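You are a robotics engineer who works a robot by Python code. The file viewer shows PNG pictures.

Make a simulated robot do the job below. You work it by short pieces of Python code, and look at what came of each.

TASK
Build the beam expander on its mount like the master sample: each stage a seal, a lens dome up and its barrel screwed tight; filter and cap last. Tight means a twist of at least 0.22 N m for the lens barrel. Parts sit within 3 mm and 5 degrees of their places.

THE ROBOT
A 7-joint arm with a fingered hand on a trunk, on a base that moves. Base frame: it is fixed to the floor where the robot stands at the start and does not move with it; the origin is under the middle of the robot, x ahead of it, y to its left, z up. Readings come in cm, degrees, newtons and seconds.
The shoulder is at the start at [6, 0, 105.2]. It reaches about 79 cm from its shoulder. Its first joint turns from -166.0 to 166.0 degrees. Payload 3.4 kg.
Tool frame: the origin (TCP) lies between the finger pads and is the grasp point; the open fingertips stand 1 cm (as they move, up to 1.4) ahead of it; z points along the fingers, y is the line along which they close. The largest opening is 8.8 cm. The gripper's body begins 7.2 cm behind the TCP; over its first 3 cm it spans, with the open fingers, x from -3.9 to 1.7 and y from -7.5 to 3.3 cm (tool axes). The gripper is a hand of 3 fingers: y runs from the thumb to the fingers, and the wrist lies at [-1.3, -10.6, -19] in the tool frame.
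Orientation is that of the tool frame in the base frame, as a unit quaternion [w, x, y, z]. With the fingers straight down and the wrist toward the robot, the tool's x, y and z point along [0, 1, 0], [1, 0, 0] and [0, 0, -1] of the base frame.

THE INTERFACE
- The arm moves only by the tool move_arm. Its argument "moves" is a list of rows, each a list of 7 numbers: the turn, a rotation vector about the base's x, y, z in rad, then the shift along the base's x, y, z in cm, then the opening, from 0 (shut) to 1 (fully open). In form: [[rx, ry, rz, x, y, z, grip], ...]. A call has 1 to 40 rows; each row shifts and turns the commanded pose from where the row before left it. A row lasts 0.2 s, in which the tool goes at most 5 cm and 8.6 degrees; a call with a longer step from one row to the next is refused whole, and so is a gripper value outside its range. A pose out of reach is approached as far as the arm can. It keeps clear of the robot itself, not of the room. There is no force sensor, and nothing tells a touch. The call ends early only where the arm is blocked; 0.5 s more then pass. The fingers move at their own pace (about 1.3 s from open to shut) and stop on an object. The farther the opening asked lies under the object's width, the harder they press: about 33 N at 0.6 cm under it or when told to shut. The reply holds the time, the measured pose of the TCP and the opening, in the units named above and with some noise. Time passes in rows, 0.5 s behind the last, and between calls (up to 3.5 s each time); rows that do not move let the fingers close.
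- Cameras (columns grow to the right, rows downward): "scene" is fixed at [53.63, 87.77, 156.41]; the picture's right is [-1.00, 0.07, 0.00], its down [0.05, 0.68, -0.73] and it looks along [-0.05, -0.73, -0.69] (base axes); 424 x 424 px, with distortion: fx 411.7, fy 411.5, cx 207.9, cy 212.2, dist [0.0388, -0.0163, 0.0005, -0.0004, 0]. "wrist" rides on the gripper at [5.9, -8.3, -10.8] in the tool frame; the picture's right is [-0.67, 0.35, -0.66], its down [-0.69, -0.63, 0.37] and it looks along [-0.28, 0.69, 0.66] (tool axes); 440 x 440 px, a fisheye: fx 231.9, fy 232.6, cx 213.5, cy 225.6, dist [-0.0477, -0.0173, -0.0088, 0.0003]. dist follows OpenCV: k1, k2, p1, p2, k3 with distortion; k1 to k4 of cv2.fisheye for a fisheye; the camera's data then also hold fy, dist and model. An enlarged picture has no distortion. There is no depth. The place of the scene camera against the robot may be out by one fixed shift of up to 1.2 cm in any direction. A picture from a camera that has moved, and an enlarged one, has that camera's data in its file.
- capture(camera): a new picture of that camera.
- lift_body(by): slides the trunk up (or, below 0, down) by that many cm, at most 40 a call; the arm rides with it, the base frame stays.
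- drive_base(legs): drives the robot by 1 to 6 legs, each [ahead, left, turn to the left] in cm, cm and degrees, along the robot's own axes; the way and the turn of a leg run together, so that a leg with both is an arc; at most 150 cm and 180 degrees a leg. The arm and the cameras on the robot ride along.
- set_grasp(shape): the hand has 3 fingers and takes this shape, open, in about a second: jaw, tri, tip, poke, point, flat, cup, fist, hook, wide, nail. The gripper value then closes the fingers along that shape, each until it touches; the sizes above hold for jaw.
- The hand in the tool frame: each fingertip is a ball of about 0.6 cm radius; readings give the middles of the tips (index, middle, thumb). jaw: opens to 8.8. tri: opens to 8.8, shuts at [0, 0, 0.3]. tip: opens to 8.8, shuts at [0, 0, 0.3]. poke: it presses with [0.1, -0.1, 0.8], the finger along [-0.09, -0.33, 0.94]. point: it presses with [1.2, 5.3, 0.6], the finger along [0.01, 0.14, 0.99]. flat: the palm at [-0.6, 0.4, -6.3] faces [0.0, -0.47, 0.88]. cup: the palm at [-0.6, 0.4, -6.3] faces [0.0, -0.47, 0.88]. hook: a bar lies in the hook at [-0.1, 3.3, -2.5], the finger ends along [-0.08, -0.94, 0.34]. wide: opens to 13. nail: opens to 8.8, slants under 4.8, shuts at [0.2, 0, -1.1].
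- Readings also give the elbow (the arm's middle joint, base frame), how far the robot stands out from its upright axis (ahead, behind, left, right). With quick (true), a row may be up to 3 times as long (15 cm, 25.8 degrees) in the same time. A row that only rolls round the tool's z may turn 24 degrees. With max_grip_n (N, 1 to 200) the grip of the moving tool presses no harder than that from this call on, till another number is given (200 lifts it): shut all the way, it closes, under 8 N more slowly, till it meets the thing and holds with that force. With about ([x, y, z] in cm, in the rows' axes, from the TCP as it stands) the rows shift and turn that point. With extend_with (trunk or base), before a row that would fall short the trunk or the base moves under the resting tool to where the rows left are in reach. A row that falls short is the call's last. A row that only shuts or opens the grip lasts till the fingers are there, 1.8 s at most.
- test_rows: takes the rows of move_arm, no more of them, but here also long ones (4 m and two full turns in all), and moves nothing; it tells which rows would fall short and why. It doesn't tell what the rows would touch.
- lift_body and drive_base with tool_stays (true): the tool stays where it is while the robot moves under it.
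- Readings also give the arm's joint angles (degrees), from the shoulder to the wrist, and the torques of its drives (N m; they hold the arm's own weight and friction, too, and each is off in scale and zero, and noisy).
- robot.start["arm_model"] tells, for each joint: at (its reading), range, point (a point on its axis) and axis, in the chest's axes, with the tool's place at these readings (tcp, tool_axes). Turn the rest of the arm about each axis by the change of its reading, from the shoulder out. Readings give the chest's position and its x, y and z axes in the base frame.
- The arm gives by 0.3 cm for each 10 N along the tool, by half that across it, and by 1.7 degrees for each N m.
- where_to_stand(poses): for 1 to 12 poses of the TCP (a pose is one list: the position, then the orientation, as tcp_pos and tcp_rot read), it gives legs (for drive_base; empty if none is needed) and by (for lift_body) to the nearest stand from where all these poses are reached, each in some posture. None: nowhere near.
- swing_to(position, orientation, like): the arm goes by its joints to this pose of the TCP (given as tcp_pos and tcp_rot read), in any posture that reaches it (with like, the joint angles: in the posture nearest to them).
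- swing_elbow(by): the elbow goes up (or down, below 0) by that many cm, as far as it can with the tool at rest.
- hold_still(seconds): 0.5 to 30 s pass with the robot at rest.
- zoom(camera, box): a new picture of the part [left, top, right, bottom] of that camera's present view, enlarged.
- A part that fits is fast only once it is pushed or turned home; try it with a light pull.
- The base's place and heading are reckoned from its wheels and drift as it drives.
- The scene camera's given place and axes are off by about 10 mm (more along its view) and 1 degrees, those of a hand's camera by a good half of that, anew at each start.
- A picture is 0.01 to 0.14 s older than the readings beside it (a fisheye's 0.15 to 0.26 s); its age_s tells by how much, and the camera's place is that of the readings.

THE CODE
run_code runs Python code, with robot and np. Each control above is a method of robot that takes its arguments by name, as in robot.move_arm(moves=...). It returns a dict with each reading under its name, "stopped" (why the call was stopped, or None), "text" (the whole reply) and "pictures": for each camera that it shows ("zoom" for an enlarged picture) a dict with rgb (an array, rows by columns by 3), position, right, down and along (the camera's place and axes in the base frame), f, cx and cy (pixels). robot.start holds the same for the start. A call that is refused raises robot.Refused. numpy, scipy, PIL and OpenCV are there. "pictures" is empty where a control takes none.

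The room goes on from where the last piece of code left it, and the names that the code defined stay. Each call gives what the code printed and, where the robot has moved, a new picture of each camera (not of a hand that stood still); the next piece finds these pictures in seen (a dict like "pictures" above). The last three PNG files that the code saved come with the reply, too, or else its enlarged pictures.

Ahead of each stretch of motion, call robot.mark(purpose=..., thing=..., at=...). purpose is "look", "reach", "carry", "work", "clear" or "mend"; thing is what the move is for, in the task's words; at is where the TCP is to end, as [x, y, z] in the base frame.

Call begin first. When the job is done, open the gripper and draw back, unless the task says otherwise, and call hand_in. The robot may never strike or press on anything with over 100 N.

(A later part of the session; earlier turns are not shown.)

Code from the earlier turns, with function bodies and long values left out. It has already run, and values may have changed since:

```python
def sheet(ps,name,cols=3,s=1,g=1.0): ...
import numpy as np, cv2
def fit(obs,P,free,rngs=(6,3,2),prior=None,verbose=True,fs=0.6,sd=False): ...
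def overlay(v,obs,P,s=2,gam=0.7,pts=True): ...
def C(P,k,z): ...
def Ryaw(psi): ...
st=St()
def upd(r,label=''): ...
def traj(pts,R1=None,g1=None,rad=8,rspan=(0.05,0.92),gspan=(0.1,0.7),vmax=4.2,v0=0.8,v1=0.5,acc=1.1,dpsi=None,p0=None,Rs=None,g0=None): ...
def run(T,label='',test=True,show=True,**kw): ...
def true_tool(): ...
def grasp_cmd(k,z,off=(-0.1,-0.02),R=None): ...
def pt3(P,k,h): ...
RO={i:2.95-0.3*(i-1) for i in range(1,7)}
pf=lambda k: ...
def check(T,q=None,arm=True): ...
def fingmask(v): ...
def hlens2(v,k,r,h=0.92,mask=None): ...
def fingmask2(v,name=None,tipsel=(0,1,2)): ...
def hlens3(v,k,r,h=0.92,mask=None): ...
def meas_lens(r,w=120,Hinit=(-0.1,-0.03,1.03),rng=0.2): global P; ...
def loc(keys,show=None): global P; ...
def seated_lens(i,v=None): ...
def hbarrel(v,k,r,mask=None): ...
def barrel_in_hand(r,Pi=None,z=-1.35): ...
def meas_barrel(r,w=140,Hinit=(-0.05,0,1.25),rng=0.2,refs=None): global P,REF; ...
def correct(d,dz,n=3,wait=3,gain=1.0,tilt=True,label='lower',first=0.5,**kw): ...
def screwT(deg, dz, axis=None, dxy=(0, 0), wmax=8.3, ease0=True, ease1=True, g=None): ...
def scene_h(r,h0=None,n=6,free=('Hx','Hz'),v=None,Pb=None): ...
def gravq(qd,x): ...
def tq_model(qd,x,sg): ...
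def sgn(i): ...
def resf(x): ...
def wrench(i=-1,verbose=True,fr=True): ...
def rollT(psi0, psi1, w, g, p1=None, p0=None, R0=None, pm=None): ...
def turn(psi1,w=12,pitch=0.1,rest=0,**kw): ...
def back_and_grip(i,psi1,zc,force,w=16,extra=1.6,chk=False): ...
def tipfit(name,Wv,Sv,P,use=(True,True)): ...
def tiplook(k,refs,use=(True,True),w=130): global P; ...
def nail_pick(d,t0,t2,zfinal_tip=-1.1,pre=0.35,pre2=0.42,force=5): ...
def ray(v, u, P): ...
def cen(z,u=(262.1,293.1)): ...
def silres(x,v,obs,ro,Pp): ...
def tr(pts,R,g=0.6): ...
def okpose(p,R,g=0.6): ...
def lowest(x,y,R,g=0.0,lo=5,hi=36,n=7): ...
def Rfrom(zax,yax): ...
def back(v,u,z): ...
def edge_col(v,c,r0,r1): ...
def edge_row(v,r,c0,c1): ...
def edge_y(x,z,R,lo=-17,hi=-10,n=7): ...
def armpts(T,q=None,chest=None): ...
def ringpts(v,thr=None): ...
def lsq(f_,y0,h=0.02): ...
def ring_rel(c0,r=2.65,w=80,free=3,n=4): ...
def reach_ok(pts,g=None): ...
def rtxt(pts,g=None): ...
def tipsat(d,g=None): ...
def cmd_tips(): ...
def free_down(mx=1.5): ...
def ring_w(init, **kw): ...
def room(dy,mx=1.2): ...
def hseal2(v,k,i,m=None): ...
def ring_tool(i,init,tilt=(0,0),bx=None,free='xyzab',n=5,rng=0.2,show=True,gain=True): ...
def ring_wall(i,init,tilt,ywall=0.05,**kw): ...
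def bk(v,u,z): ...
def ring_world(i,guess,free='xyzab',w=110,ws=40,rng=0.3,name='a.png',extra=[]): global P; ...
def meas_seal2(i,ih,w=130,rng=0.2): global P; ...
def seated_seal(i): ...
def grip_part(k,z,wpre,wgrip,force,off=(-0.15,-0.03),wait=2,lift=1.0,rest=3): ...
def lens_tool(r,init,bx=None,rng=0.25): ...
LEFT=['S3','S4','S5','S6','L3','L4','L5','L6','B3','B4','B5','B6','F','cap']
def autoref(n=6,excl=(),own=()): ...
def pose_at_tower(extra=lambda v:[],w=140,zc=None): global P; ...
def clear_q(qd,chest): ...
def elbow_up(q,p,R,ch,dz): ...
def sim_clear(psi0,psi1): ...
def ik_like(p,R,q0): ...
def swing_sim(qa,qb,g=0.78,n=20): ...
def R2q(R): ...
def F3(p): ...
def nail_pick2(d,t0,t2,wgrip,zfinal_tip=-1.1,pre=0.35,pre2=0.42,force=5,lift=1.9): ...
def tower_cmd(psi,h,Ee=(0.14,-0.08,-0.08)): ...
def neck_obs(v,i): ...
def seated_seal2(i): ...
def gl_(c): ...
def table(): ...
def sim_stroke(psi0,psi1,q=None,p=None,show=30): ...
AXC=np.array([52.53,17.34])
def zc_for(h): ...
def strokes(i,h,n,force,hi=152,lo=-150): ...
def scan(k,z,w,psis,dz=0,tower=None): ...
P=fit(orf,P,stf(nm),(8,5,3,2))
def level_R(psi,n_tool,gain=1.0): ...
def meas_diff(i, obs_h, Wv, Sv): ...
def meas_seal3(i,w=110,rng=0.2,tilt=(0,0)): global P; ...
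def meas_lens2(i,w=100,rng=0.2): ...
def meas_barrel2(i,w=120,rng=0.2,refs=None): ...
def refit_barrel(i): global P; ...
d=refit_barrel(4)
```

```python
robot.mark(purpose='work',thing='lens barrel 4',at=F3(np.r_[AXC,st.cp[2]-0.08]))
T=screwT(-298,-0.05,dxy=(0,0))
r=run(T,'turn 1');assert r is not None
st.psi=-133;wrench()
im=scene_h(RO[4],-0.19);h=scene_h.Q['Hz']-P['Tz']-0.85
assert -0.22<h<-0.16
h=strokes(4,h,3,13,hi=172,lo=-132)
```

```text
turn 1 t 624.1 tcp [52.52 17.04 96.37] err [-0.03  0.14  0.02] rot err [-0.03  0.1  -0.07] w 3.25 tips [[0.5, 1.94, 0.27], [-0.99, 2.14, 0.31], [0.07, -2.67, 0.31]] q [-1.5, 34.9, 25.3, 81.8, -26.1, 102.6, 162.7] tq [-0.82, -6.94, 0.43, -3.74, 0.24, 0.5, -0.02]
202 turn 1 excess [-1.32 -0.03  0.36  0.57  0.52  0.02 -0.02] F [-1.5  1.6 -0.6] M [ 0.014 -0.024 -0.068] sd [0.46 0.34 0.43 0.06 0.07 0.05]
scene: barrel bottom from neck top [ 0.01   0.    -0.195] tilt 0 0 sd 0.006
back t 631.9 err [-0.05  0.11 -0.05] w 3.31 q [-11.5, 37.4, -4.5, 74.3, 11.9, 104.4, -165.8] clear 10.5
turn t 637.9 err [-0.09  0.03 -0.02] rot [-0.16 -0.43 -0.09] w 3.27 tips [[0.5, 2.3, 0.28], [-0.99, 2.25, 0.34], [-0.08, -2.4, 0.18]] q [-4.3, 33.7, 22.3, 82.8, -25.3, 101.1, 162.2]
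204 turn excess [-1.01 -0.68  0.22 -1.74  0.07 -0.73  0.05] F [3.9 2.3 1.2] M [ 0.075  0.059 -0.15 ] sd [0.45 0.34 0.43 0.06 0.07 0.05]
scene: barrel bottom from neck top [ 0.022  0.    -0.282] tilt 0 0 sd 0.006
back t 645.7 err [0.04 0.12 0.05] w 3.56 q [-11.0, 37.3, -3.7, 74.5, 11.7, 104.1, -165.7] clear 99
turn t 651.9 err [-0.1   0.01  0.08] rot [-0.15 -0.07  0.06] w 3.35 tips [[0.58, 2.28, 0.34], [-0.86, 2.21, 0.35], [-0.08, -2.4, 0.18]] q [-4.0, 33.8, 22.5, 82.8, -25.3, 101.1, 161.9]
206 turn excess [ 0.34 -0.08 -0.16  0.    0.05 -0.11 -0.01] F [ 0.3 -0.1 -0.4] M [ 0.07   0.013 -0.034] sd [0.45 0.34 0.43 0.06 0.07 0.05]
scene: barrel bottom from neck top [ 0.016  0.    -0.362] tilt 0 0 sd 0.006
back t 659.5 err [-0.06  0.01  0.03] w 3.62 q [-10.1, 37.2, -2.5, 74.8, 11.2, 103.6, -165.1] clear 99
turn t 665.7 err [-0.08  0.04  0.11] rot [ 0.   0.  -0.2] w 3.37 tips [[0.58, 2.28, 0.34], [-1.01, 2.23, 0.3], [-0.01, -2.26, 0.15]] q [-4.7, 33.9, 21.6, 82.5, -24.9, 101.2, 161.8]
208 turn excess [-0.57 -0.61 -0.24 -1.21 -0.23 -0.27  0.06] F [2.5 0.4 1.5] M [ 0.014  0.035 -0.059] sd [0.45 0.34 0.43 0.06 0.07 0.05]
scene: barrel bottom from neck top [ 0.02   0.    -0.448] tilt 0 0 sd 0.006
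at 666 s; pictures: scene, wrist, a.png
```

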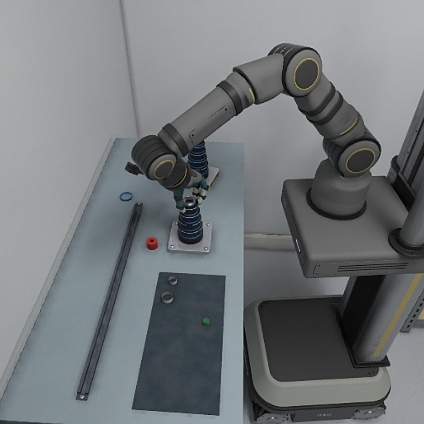

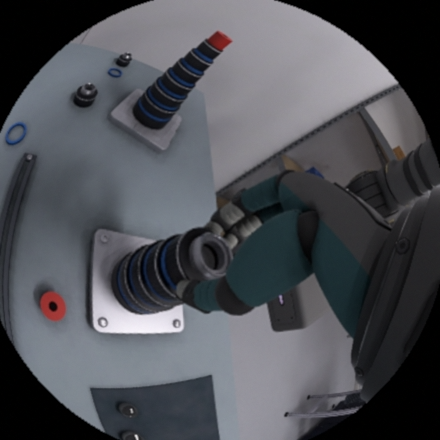

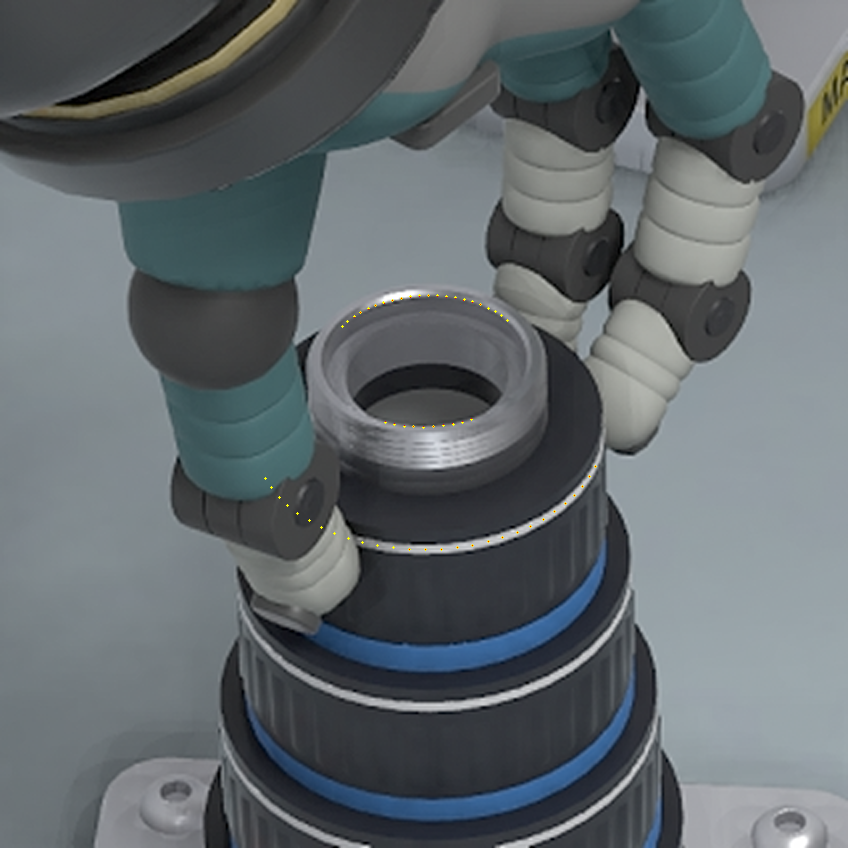

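```python
robot.mark(purpose='work',thing='lens barrel 4',at=F3(np.r_[AXC,zc_for(-0.50)]))
back_and_grip(4,172,zc_for(h),18)
turn(-65,w=11,test=False)
im=scene_h(RO[4],-0.50);sheet([im],'a.png',1)
```

```text
back t 673.6 err [-0.02 -0.01  0.14] w 3.27 q [-11.5, 37.4, -4.6, 74.5, 12.0, 104.1, -165.7] clear 99
turn t 679.0 err [-0.05 -0.04  0.16] rot [-0.06 -0.25  0.29] w 3.11 tips [[0.52, 2.32, 0.3], [-0.88, 2.25, 0.4], [-0.17, -2.31, 0.23]] q [2.1, 12.2, 31.8, 114.1, -48.0, 67.6, 117.9]
210 turn excess [-0.01  0.54 -0.27  0.18  0.36  0.18  0.21] F [-0.5  0.2 -0.9] M [ 0.001  0.032 -0.316] sd [0.45 0.35 0.5  0.07 0.07 0.06]
scene: barrel bottom from neck top [ 0.025  0.    -0.492] tilt 0 0 sd 0.009
at 679 s; pictures: scene, wrist, a.png
```

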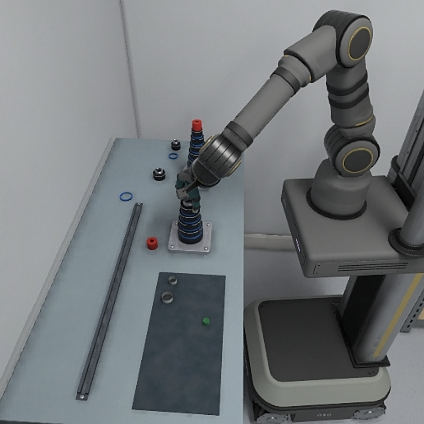

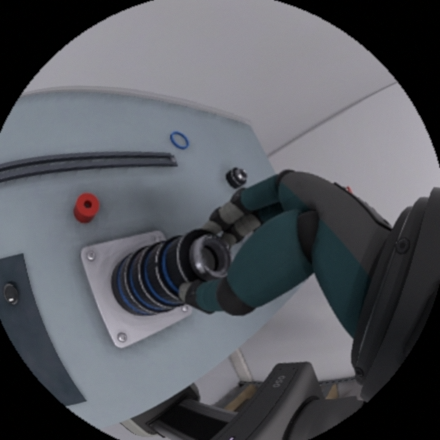

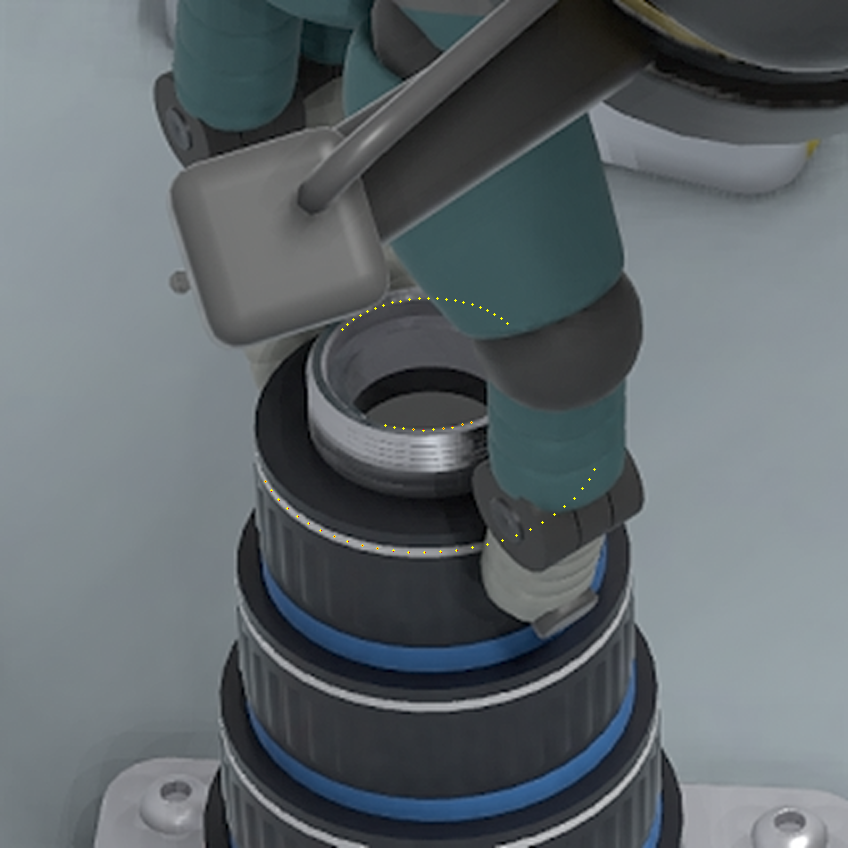

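```python
turn(-90,w=6,test=False,max_grip_n=26,pitch=0)
im=scene_h(RO[4],-0.50);sheet([im],'a.png',1)
```

```text
turn t 680.2 err [-0.07 -0.03  0.18] rot [-0.23  0.23  0.8 ] w 2.9 tips [[0.45, 2.19, 0.31], [-0.88, 2.25, 0.4], [-0.17, -2.31, 0.23]] q [-2.1, 21.8, 28.7, 101.7, -41.9, 83.8, 134.2]
211 turn excess [-0.91 -0.59  0.31 -1.49  0.14 -0.41  0.5 ] F [2.5 2.8 1.3] M [-0.021  0.003 -0.552] sd [0.42 0.35 0.45 0.07 0.07 0.05]
scene: barrel bottom from neck top [ 0.022  0.    -0.503] tilt 0 0 sd 0.009
at 680 s; pictures: scene, wrist, a.png
```

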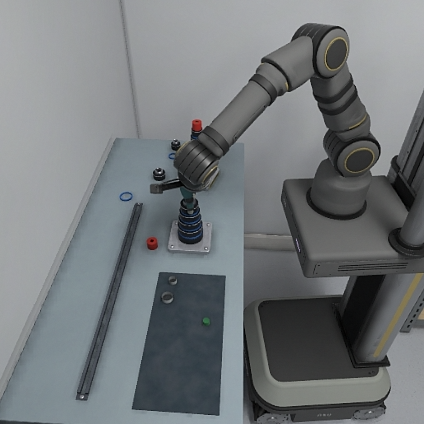

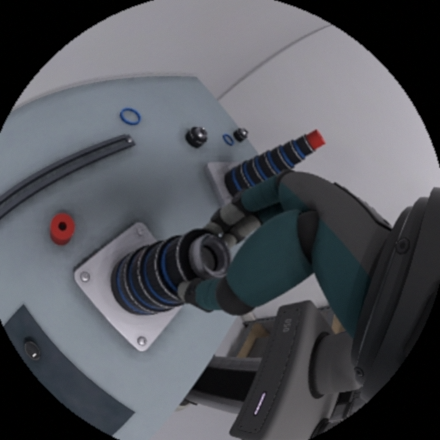

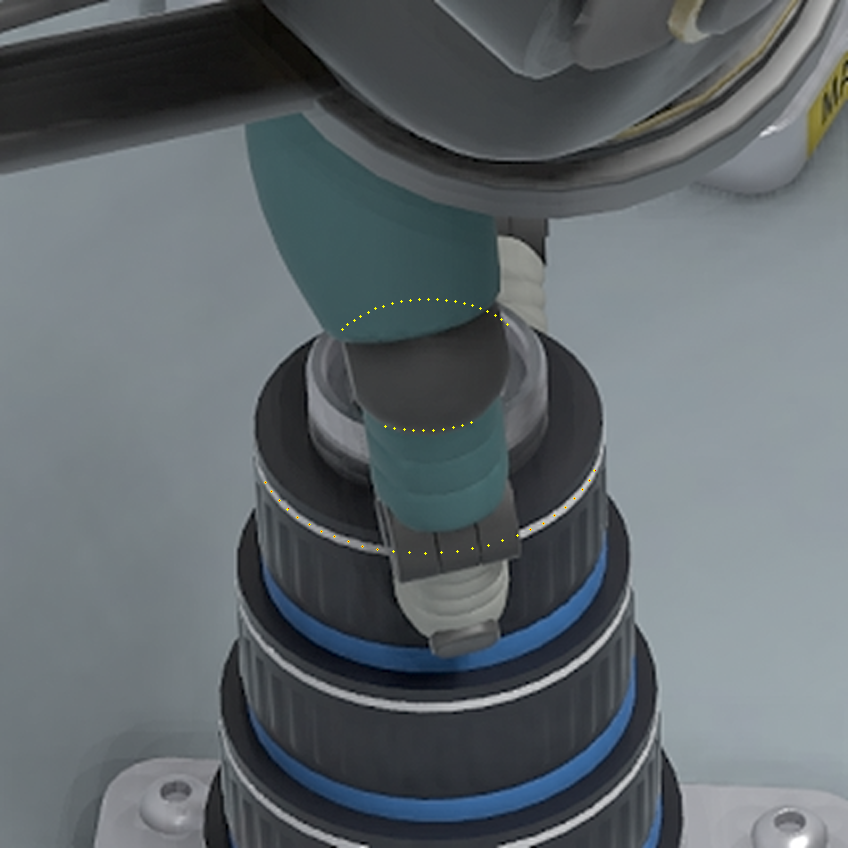

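```python
P['Tz4']=P['Tz'];P['Tz']=P['Tz']+0.85-0.50+1.8;st.stage=5;st.tower=P['Tz']+0.85
scan('S5',84.6,3.8,range(-15,70,15))
scan('L5',86.3,3.6,range(-45,20,15))
sv=st.held;st.held=0
tg=C(P,'S5',89.5)-np.array([0.1,0.1,0])
T=traj([st.cp+[0,0,5.5],tg+[0,0,9],tg],Ryaw(25),5.6/8.8,rad=[6,8],rspan=(0.03,0.75),dpsi=115,g0=5.6/8.8);print(len(T),check(T));st.held=sv
```

```text
S5 -15 0.0 [ 6. 41. -5. 92. -1. 10.  7.] {'master': 6.6, 'tower': 8.2, 'wall': 5.0, 'reach': 44.6, 'j6': 9.7, 'elz': 122.4}
S5 0 0.0 [ 21.  42.  10.  91.  15.  12. -30.] {'master': 4.3, 'tower': 8.5, 'wall': 4.9, 'reach': 45.1, 'j6': 12.0, 'elz': 122.0}
S5 15 0.0 [ 28.  45.  15.  86.  28.  20. -59.] {'master': 3.1, 'tower': 10.0, 'wall': 4.8, 'reach': 46.5, 'j6': 20.5, 'elz': 120.9}
S5 30 0.0 [ 28.  49.  14.  79.  34.  33. -77.] {'master': 2.6, 'tower': 12.4, 'wall': 5.0, 'reach': 48.6, 'j6': 33.1, 'elz': 119.5}
S5 45 0.0 [ 27.  55.  11.  69.  35.  47. -89.] {'master': 3.0, 'tower': 15.2, 'wall': 5.5, 'reach': 51.1, 'j6': 47.0, 'elz': 117.4}
S5 60 0.0 [ 26.  62.   9.  55.  33.  62. -97.] {'master': 2.9, 'tower': 18.1, 'wall': 6.2, 'reach': 53.8, 'j6': 61.6, 'elz': 114.4}
L5 -45 0.0 [-52.  44. -13.  85. -35.  56. 109.] {'master': 35.7, 'tower': 11.7, 'wall': 21.2, 'reach': 46.8, 'j6': 55.7, 'elz': 121.5}
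L5 -30 0.0 [-53.  39. -15.  94. -39.  43. 100.] {'master': 36.5, 'tower': 12.7, 'wall': 21.0, 'reach': 44.2, 'j6': 43.0, 'elz': 123.2}
L5 -15 0.0 [-56.  36. -20. 101. -40.  30.  89.] {'master': 36.3, 'tower': 11.8, 'wall': 21.0, 'reach': 41.8, 'j6': 29.7, 'elz': 124.3}
L5 0 0.0 [-58.  34. -25. 106. -34.  16.  70.] {'master': 34.6, 'tower': 10.1, 'wall': 21.0, 'reach': 40.1, 'j6': 16.4, 'elz': 125.0}
L5 15 0.0 [-50.  31. -20. 108. -15.   7.  35.] {'master': 32.0, 'tower': 8.4, 'wall': 20.9, 'reach': 39.2, 'j6': 7.4, 'elz': 125.7}
20 ({'master': 5.1, 'tower': 2.3, 'wall': 4.2, 'reach': 48.1, 'j6': 26.3, 'elz': 120.1}, {'master': (19, 14), 'wall': (18, 6), 'tower': (3, 2)}, array([ 47.,  49.,  43.,  81.,  -8.,  31., -43.]))
at 680 s; pictures: none, as the robot has not moved
```

```python
def try_paths():
    sv=st.held;st.held=0;out={}
    for psi in (10,20):
        for rs in ((0.03,0.75),(0.0,0.45),(0.3,0.9)):
            T=traj([st.cp+[0,0,6],tg+[0,0,10],tg],Ryaw(psi),5.6/8.8,rad=[6,8],rspan=rs,dpsi=psi+90,g0=5.6/8.8)
            T2=T+[(tg-[0,0,z],Ryaw(psi),0.43) for z in (2,4,5)]
            print(psi,rs,len(T),check(T2));out[psi,rs]=T
    st.held=sv;return out
TT=try_paths()
```

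```text
10 (0.03, 0.75) 18 ({'master': 2.3, 'tower': 2.9, 'wall': 4.0, 'reach': 46.3, 'j6': 16.3, 'elz': 120.0}, {'master': (20, 15), 'wall': (16, 6), 'tower': (3, 2)}, array([ 41.,  49.,  34.,  88., -18.,  16., -18.]))
10 (0.0, 0.45) 20 ({'master': 3.0, 'tower': 2.8, 'wall': 4.0, 'reach': 46.3, 'j6': 16.2, 'elz': 121.1}, {'master': (22, 14), 'wall': (18, 6), 'tower': (5, 2)}, array([ 30.,  45.,  19.,  88.,  16.,  16., -44.]))
10 (0.3, 0.9) 19 ({'master': 1.7, 'tower': 3.0, 'wall': 4.0, 'reach': 46.3, 'j6': 18.6, 'elz': 118.9}, {'master': (21, 15), 'wall': (17, 6), 'tower': (2, 2)}, array([ 46.,  52.,  42.,  88., -38.,  19.,  -4.]))
20 (0.03, 0.75) 19 ({'master': 1.5, 'tower': 2.9, 'wall': 4.1, 'reach': 47.5, 'j6': 22.1, 'elz': 118.6}, {'master': (21, 15), 'wall': (17, 6), 'tower': (3, 2)}, array([ 44.,  53.,  38.,  84., -10.,  22., -38.]))
20 (0.0, 0.45) 22 ({'master': 2.6, 'tower': 2.8, 'wall': 4.1, 'reach': 47.5, 'j6': 24.0, 'elz': 120.4}, {'master': (24, 15), 'wall': (20, 6), 'tower': (6, 2)}, array([ 30.,  47.,  16.,  84.,  29.,  24., -65.]))
20 (0.3, 0.9) 20 ({'master': 0.7, 'tower': 3.0, 'wall': 4.1, 'reach': 47.5, 'j6': 24.6, 'elz': 116.8}, {'master': (22, 15), 'wall': (18, 6), 'tower': (2, 2)}, array([ 51.,  58.,  50.,  84., -33.,  25., -22.]))
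at 680 s; pictures: none, as the robot has not moved
```

```python
robot.mark(purpose='clear',thing='lens barrel 4',at=F3(st.cp+[0,0,4]))
run([(st.cp,st.cR,5.6/8.8)],'open',test=False,show=False,max_grip_n=20);st.held=0
robot.mark(purpose='reach',thing='seal 5',at=F3(C(P,'S5',84.5)))
r=run(TT[10,(0.0,0.45)],'hover S5');assert r is not None
st.psi=10
r=robot.set_grasp(shape='nail');upd(r,'nail');st.g=1.0
print(clear_q(r['joint angles'],st.chest)[0])
Vr,orf=loc(['S5','B5'])
sheet([overlay(v,orf,P,1.1) for v in Vr.values()],'a.png',4)
```

```text
hover S5 t 686.1 tcp [69.65  0.3  89.41] err [ 0.17 -0.13 -0.09] rot err [-0.07 -0.09 -0.02] w 5.72 tips [[0.52, 3.4, 0.46], [-0.89, 3.43, 0.46], [-0.03, -3.46, 0.3]] q [28.4, 38.9, 16.6, 87.3, 16.4, 22.6, -41.8] tq [0.48, -7.73, 0.2, -4.99, 0.1, -0.39, -0.03]
[ 6.5  5.9  6.8  8.9 11.5 14.2 21. ]
n 179 med|r| 0.23 out 7%
tool [69.618  0.346 89.478] true-cmd [ 0.14  -0.087 -0.022]
at 687 s; pictures: scene, wrist, a.png
```

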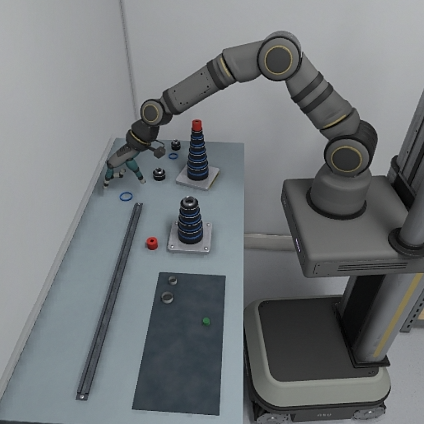

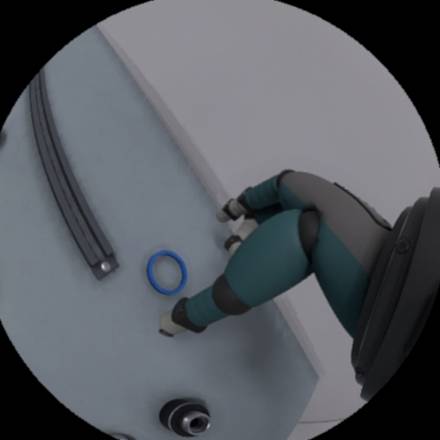

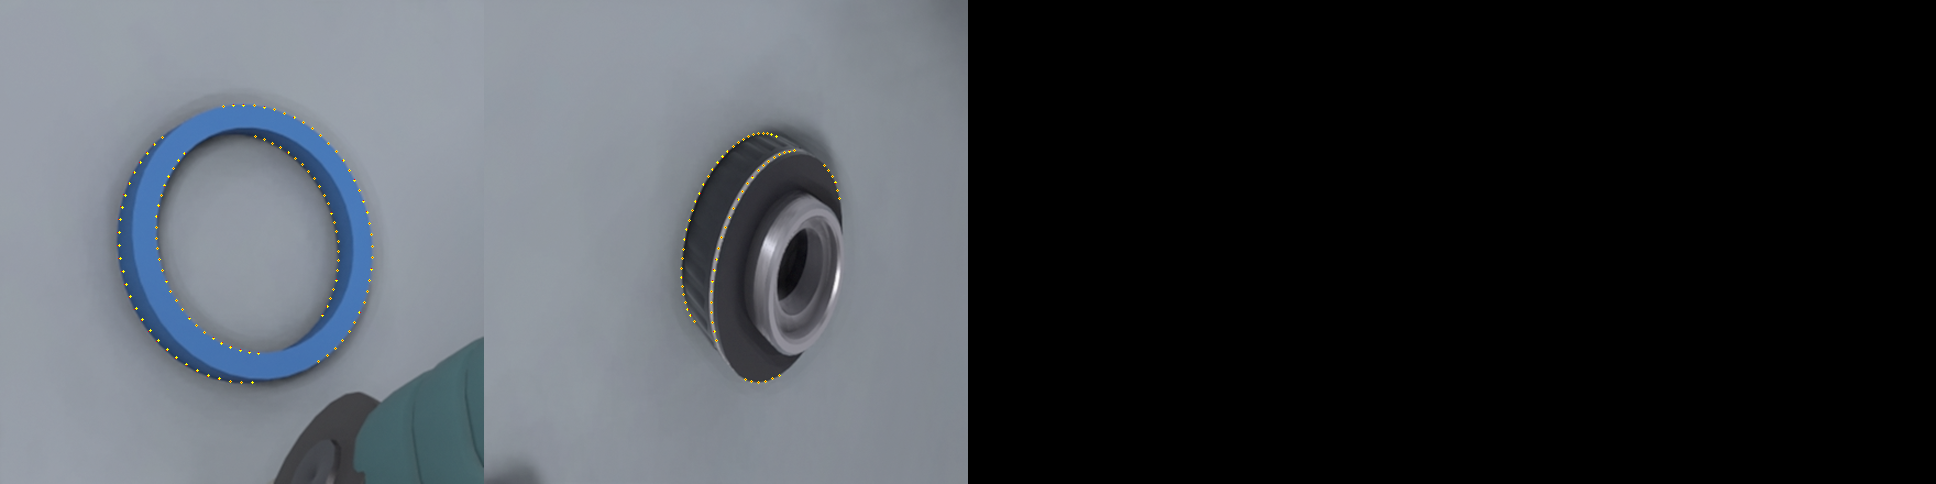

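```python
tg=grasp_cmd('S5',85.2,off=(0.09,-0.03));print(tg)
T=traj([tg+[0,0,2.0],tg],g1=3.9/8.8,gspan=(-0.1,0.0),rad=2.0,vmax=0.9,v0=0.3,v1=0.2,acc=0.25)
print(len(T),check(T));run(T+[T[-1]]*2,'low hover S5',test=False,max_grip_n=20)
d,t0,t2=tiplook('S5',['S5','B5'],w=110)
pT,RT=true_tool();print('ring in tool',RT.T@(C(P,'S5',P['zt'])-pT))
```

```text
[69.484  0.537 85.222]
7 ({'master': 3.4, 'tower': 9.4, 'wall': 4.8, 'reach': 46.0, 'j6': 16.9, 'elz': 121.5}, {'master': (6, 14), 'wall': (0, 6), 'tower': (6, 13)}, array([ 29.,  44.,  18.,  88.,  17.,  17., -44.]))
low hover S5 t 688.8 tcp [69.56  0.67 85.25] err [0.08 0.13 0.03] rot err [-0.07 -0.09 -0.02] w 4.01 tips [[0.07, 2.63, -1.12], [-0.71, -0.44, -3.92], [0.05, -2.56, -1.2]] q [29.1, 44.2, 18.0, 87.9, 16.5, 17.1, -44.0] tq [0.3, -8.11, 0.24, -4.8, 0.07, -0.34, 0.01]
n 147 med|r| 0.18 out 12%
tool [69.661  0.599 85.25 ] true-cmd [0.177 0.061 0.028]
tips in tool [ 0.093  2.561 -1.186] [ 0.155 -2.507 -1.298]
tips z 86.44 86.55 shift [-0.087 -0.198  0.   ] in tool [-0.18  -0.12   0.001]
ring in tool [-0.049 -0.093  0.192]
at 689 s; pictures: scene, wrist, a.png
```

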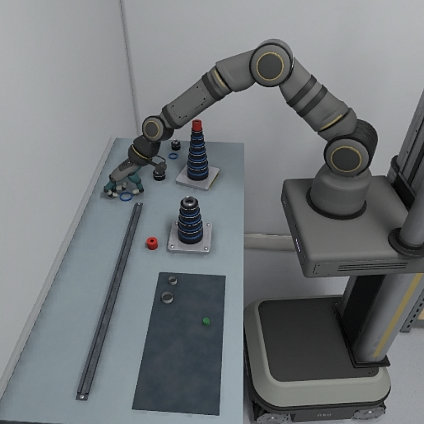

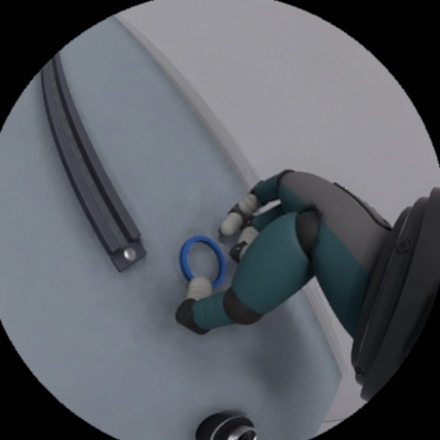

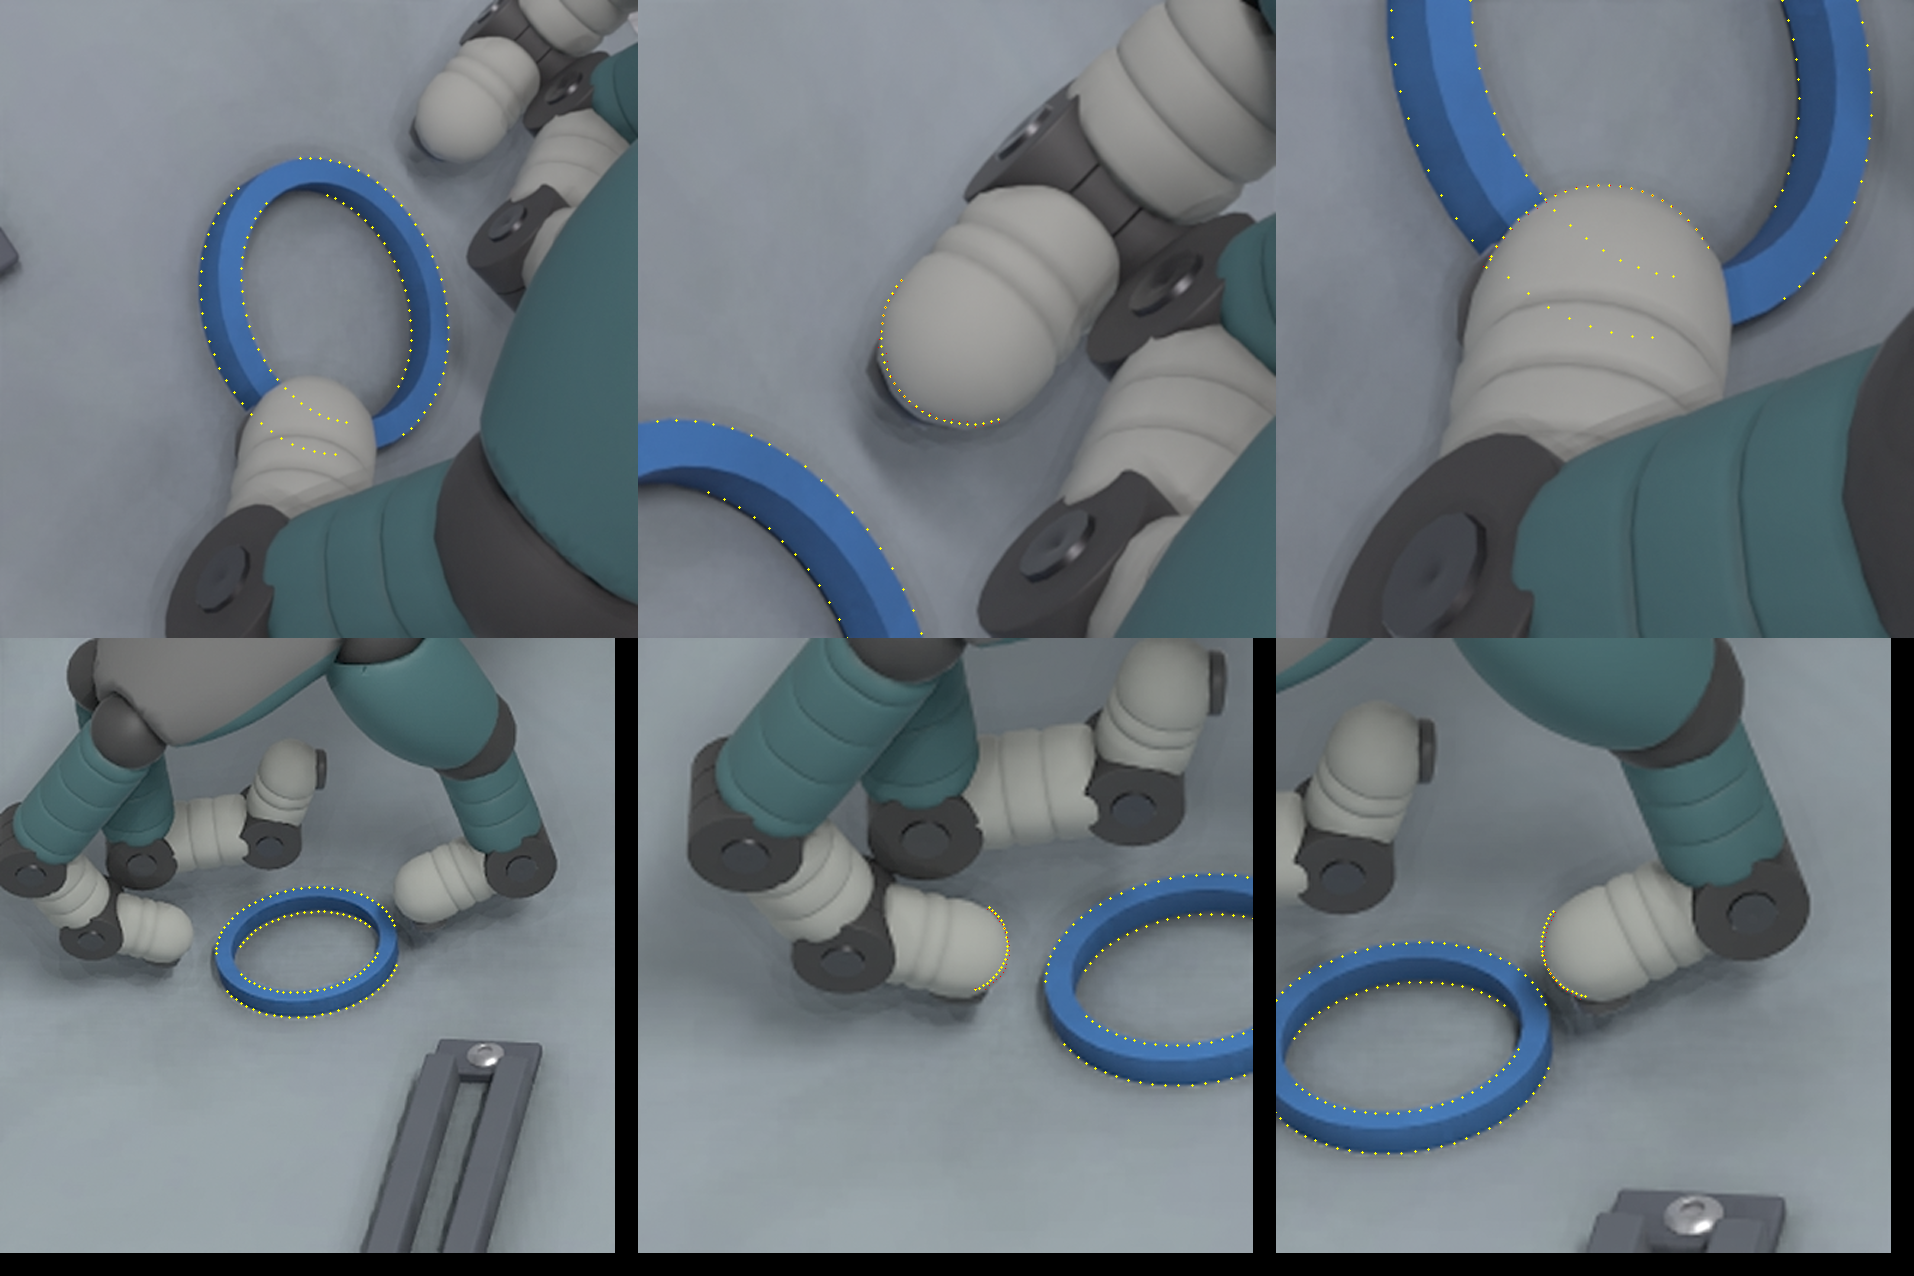

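```python
sh=RT@np.array([-0.16,-0.10,0]);p=st.cp+sh
T=[(p+[0,0,-z],st.cR,st.g) for z in (0.05,0.3,0.52,0.52,0.52)]
run(T,'nails beside',test=False)
def ring_on_bench(k,refs):
    Vr,orf=loc(refs);pT,RT=true_tool();c=RT.T@(C(P,k,P['zt'])-pT);print('ring in tool',c);return c
c=ring_on_bench('S5',['S5','B5'])
c1=ring_tool(5,c,n=2,bx=[165,205,250,290],free='xy')
```

```text
nails beside t 689.9 tcp [69.47  0.4  84.81] err [0.06 0.04 0.11] rot err [-0.07 -0.09 -0.02] w 3.99 tips [[0.12, 2.46, -1.04], [-0.71, -0.44, -3.92], [0.05, -2.56, -1.2]] q [29.7, 44.8, 18.5, 88.2, 16.5, 16.4, -44.6] tq [0.61, -8.08, 0.28, -4.81, 0.07, -0.3, -0.01]
n 144 med|r| 0.13 out 6%
tool [69.528  0.494 84.751] true-cmd [0.115 0.132 0.048]
ring in tool [ 0.029  0.056 -0.308]
ring bottom centre in tool [ 0.035  0.039 -0.308] tilt 0 0 -y wall middle [ 0.035 -1.561 -0.508] sd [0.003, 0.003]
at 690 s; pictures: scene, wrist, a.png
```

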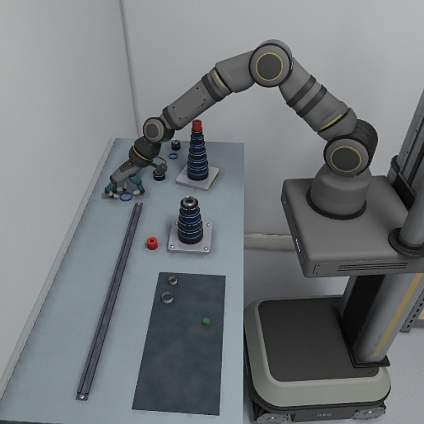

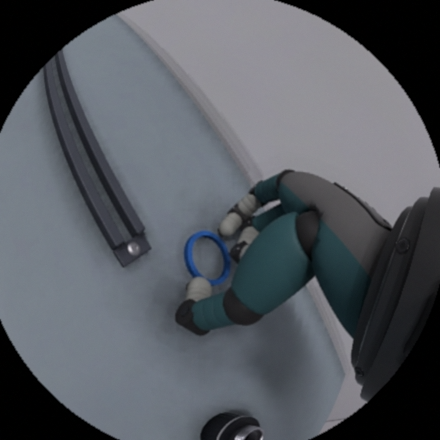

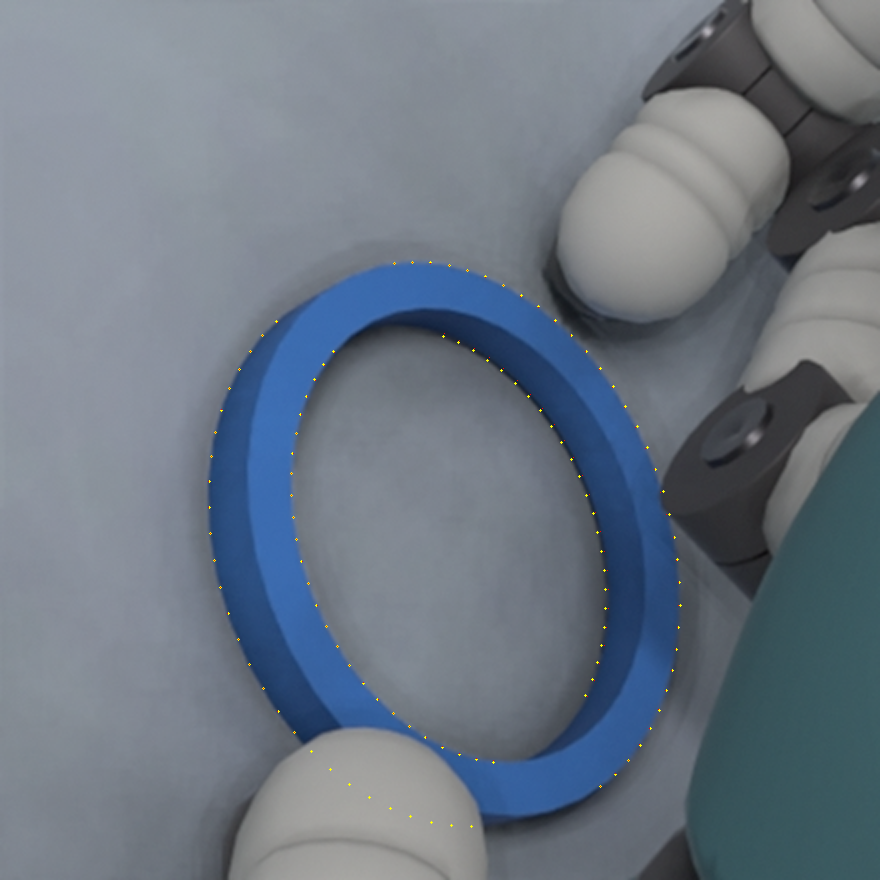

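```python
def nail_close(c,xt,wgrip,press=0.52,lift=1.9):
    pT,RT=true_tool();sh=RT@np.array([(c[0]-xt)*1.15,c[1]*0.8,0]);p=st.cp+sh;g_=wgrip/8.8
    dz=press+(c[2]+0.3)
    T=[(p,st.cR,st.g),(p+[0,0,-0.3*dz],st.cR,st.g),(p+[0,0,-0.8*dz],st.cR,st.g)]+[(p+[0,0,-dz],st.cR,g_)]*6
    run(T,'nails down, close',test=False,max_grip_n=5);wrench()
    T=[(st.cp+[0,0,z*lift],st.cR,g_) for z in (0.14,0.42,0.75,0.95,1,1)]
    run(T,'lift',test=False)
nail_close(c1,0.10,2.55);st.held=1.75
c0=ring_tool(5,(0.1,0,-0.33),n=2,bx=[162,200,252,290])
```

```text
nails down, close t 692.2 tcp [69.51  0.29 84.46] err [ 0.05 -0.    0.27] rot err [-0.22 -0.26 -0.02] w 2.99 tips [[0.1, 2.0, -1.13], [-0.69, -0.36, -4.59], [0.11, -2.16, -1.22]] q [30.0, 45.4, 18.8, 88.0, 16.5, 16.0, -45.0] tq [-0.16, -5.88, -0.39, -2.99, -0.12, 0.09, -0.02]
217 nails down, close excess [-0.57  2.37 -0.96  1.52 -0.19  0.43 -0.02] F [-0.8 -0.2 -4.2] M [-0.011  0.032 -0.02 ] sd [0.6  0.3  0.54 0.07 0.08 0.07]
lift t 693.5 tcp [69.52  0.3  86.  ] err [ 0.06  0.01 -0.09] rot err [ 0.    0.   -0.02] w 2.93 tips [[0.1, 2.0, -1.13], [-0.68, -0.18, -4.71], [0.11, -2.16, -1.22]] q [29.6, 43.0, 18.1, 88.1, 16.4, 18.1, -43.8] tq [0.54, -8.24, 0.24, -5.08, 0.07, -0.25, 0.02]
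ring bottom centre in tool [ 0.165  0.02  -0.379] tilt 4.88 -1.05 -y wall middle [ 0.184 -1.576 -0.607] sd [0.013, 0.02, 0.024, 0.27, 0.225]
at 694 s; pictures: scene, wrist, a.png
```

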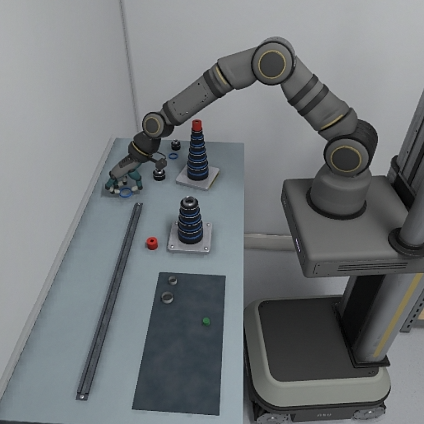

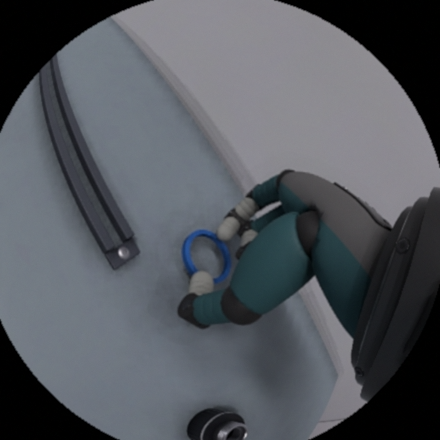

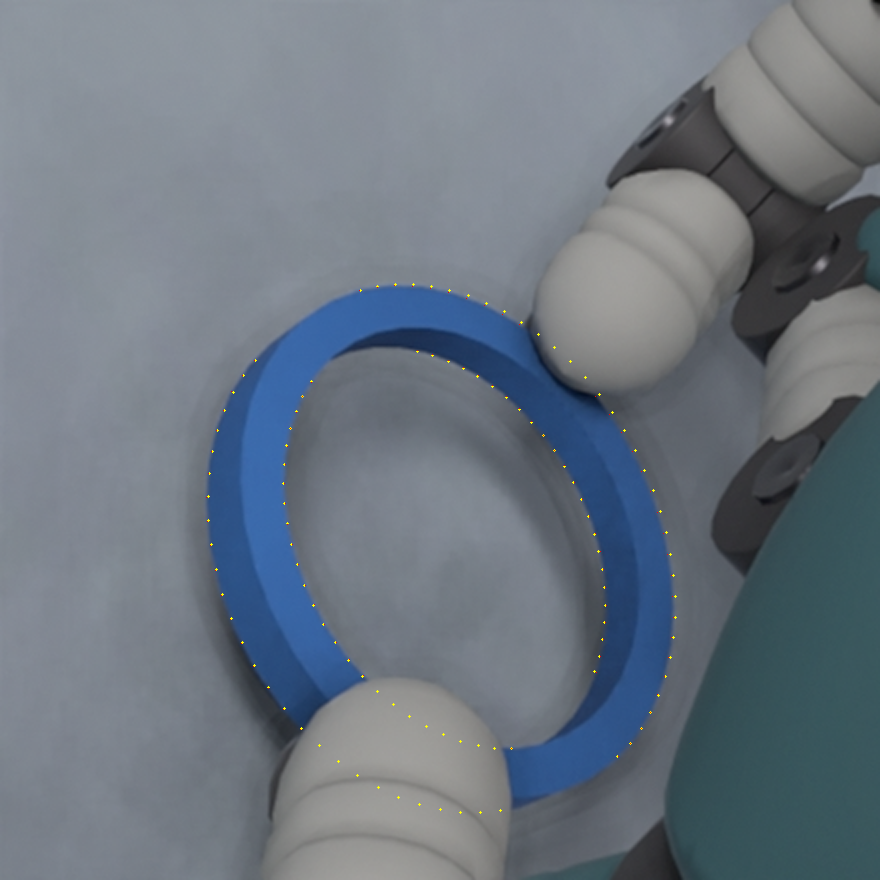

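```python
LEFT.remove('S5');REF=['L5','L6','cap','B5','F'];st.inhand=c0
R1=level_R(15,ring_tool.n,1.2)
tg=pt3(P,'T',0.85+0.5)-R1@st.inhand-np.array([0.06,0.13,0.05])
robot.mark(purpose='carry',thing='seal 5',at=F3(C(P,'T',P['Tz']-0.3)))
T=traj([st.cp+[-0.5,0.5,11],tg+[3,-3,3.0],tg+[0,0,2.3],tg],R1,rad=[10,6,2.8],vmax=3.4,v0=0.4,v1=0.25,acc=0.6)
cc=check(T);print(len(T),cc,[x[0].round(1).tolist() for x in T]);assert cc[0]['master']>3 and cc[0]['tower']>0.9 and cc[0]['j6']>15
r=run(T+[T[-1]]*3,'over tower');assert r is not None
st.psi=15
d,d2=meas_seal3(5,w=100)
```

```text
15 ({'master': 4.1, 'tower': 1.7, 'wall': 5.1, 'reach': 45.9, 'j6': 18.7, 'elz': 122.3}, {'master': (0, 15), 'wall': (0, 6), 'tower': (10, 14)}, array([ 28.,  -8.,  30., 132.,  44.,  23., -47.])) [[69.4, 0.3, 86.8], [69.4, 0.4, 88.0], [69.2, 0.5, 89.8], [68.8, 0.9, 92.1], [67.8, 1.9, 94.6], [66.1, 3.7, 96.8], [64.0, 5.7, 98.2], [61.7, 8.0, 99.0], [59.4, 10.3, 99.6], [57.2, 12.6, 100.1], [55.2, 14.5, 100.4], [53.6, 16.1, 100.2], [52.7, 17.0, 99.2], [52.5, 17.2, 98.2], [52.5, 17.2, 97.6]]
over tower t 697.2 tcp [52.61 17.17 97.64] err [ 0.08 -0.01  0.01] rot err [-0.32  0.28 -0.01] w 2.92 tips [[0.1, 2.0, -1.13], [-0.68, -0.18, -4.71], [0.06, -2.14, -1.19]] q [27.3, -7.7, 28.8, 132.0, 42.8, 23.6, -45.6] tq [0.5, -2.72, -1.16, -5.48, 0.12, -0.23, 0.05]
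n 395 med|r| 0.13 out 1%
tool [52.607 17.253 97.635] true-cmd [0.076 0.07  0.004] tilt [-0.301  0.211 -0.065]
n 183 med|r| 0.43 out 1%
seal bottom from neck top [-0.03  -0.037  0.479] tilt 0.27 0.68 in tool [ 0.199 -0.02  -0.402]
top barrel as seen here [ 0.007 -0.001 -0.01 ]
differential [-0.037 -0.036  0.488]
at 697 s; pictures: scene, wrist, a.png
```

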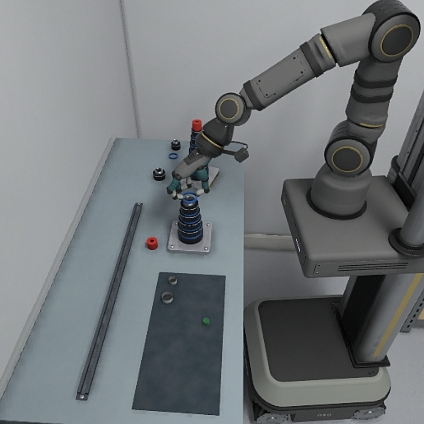

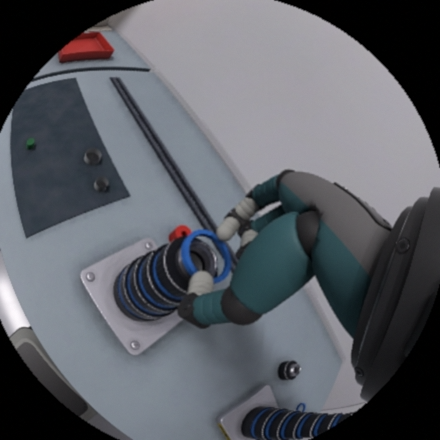

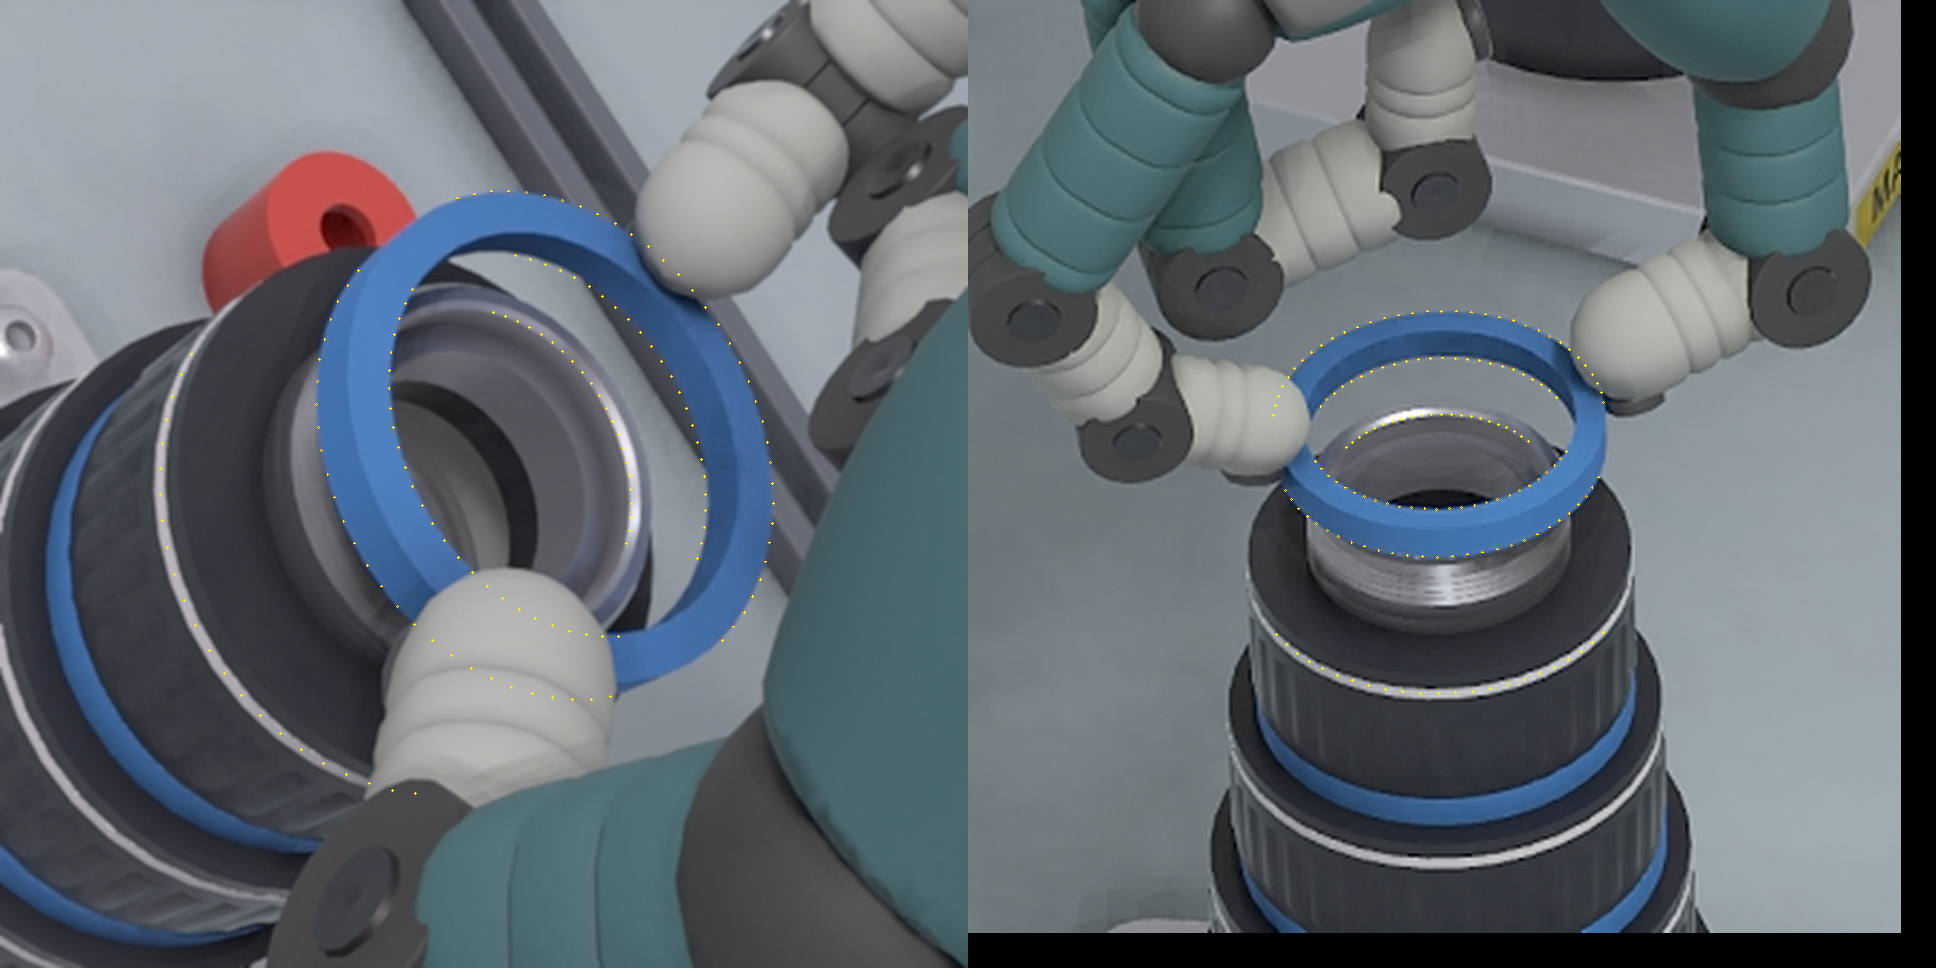

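```python
correct(d2,0.10-d2[2],n=2,wait=3,gain=0.7)
d,d2=meas_seal3(5,w=100,rng=0.1)
```

```text
lower t 698.3 tcp [52.46 17.22 97.23] err [-0.11 -0.   -0.01] rot err [-0.36  0.28 -0.02] w 2.92 tips [[0.1, 2.0, -1.13], [-0.68, -0.18, -4.71], [0.06, -2.14, -1.19]] q [26.9, -7.3, 28.2, 132.4, 44.5, 23.0, -47.4] tq [0.56, -2.83, -1.19, -5.57, 0.12, -0.19, 0.01]
n 390 med|r| 0.16 out 1%
tool [52.574 17.306 97.294] true-cmd [0.005 0.084 0.053] tilt [-0.317  0.368 -0.056]
n 175 med|r| 0.40 out 9%
seal bottom from neck top [-0.062  0.009  0.151] tilt -0.01 0.22 in tool [ 0.197 -0.02  -0.413]
top barrel as seen here [ 0.006  0.007 -0.003]
differential [-0.068  0.002  0.154]
at 698 s; pictures: scene, wrist, a.png
```

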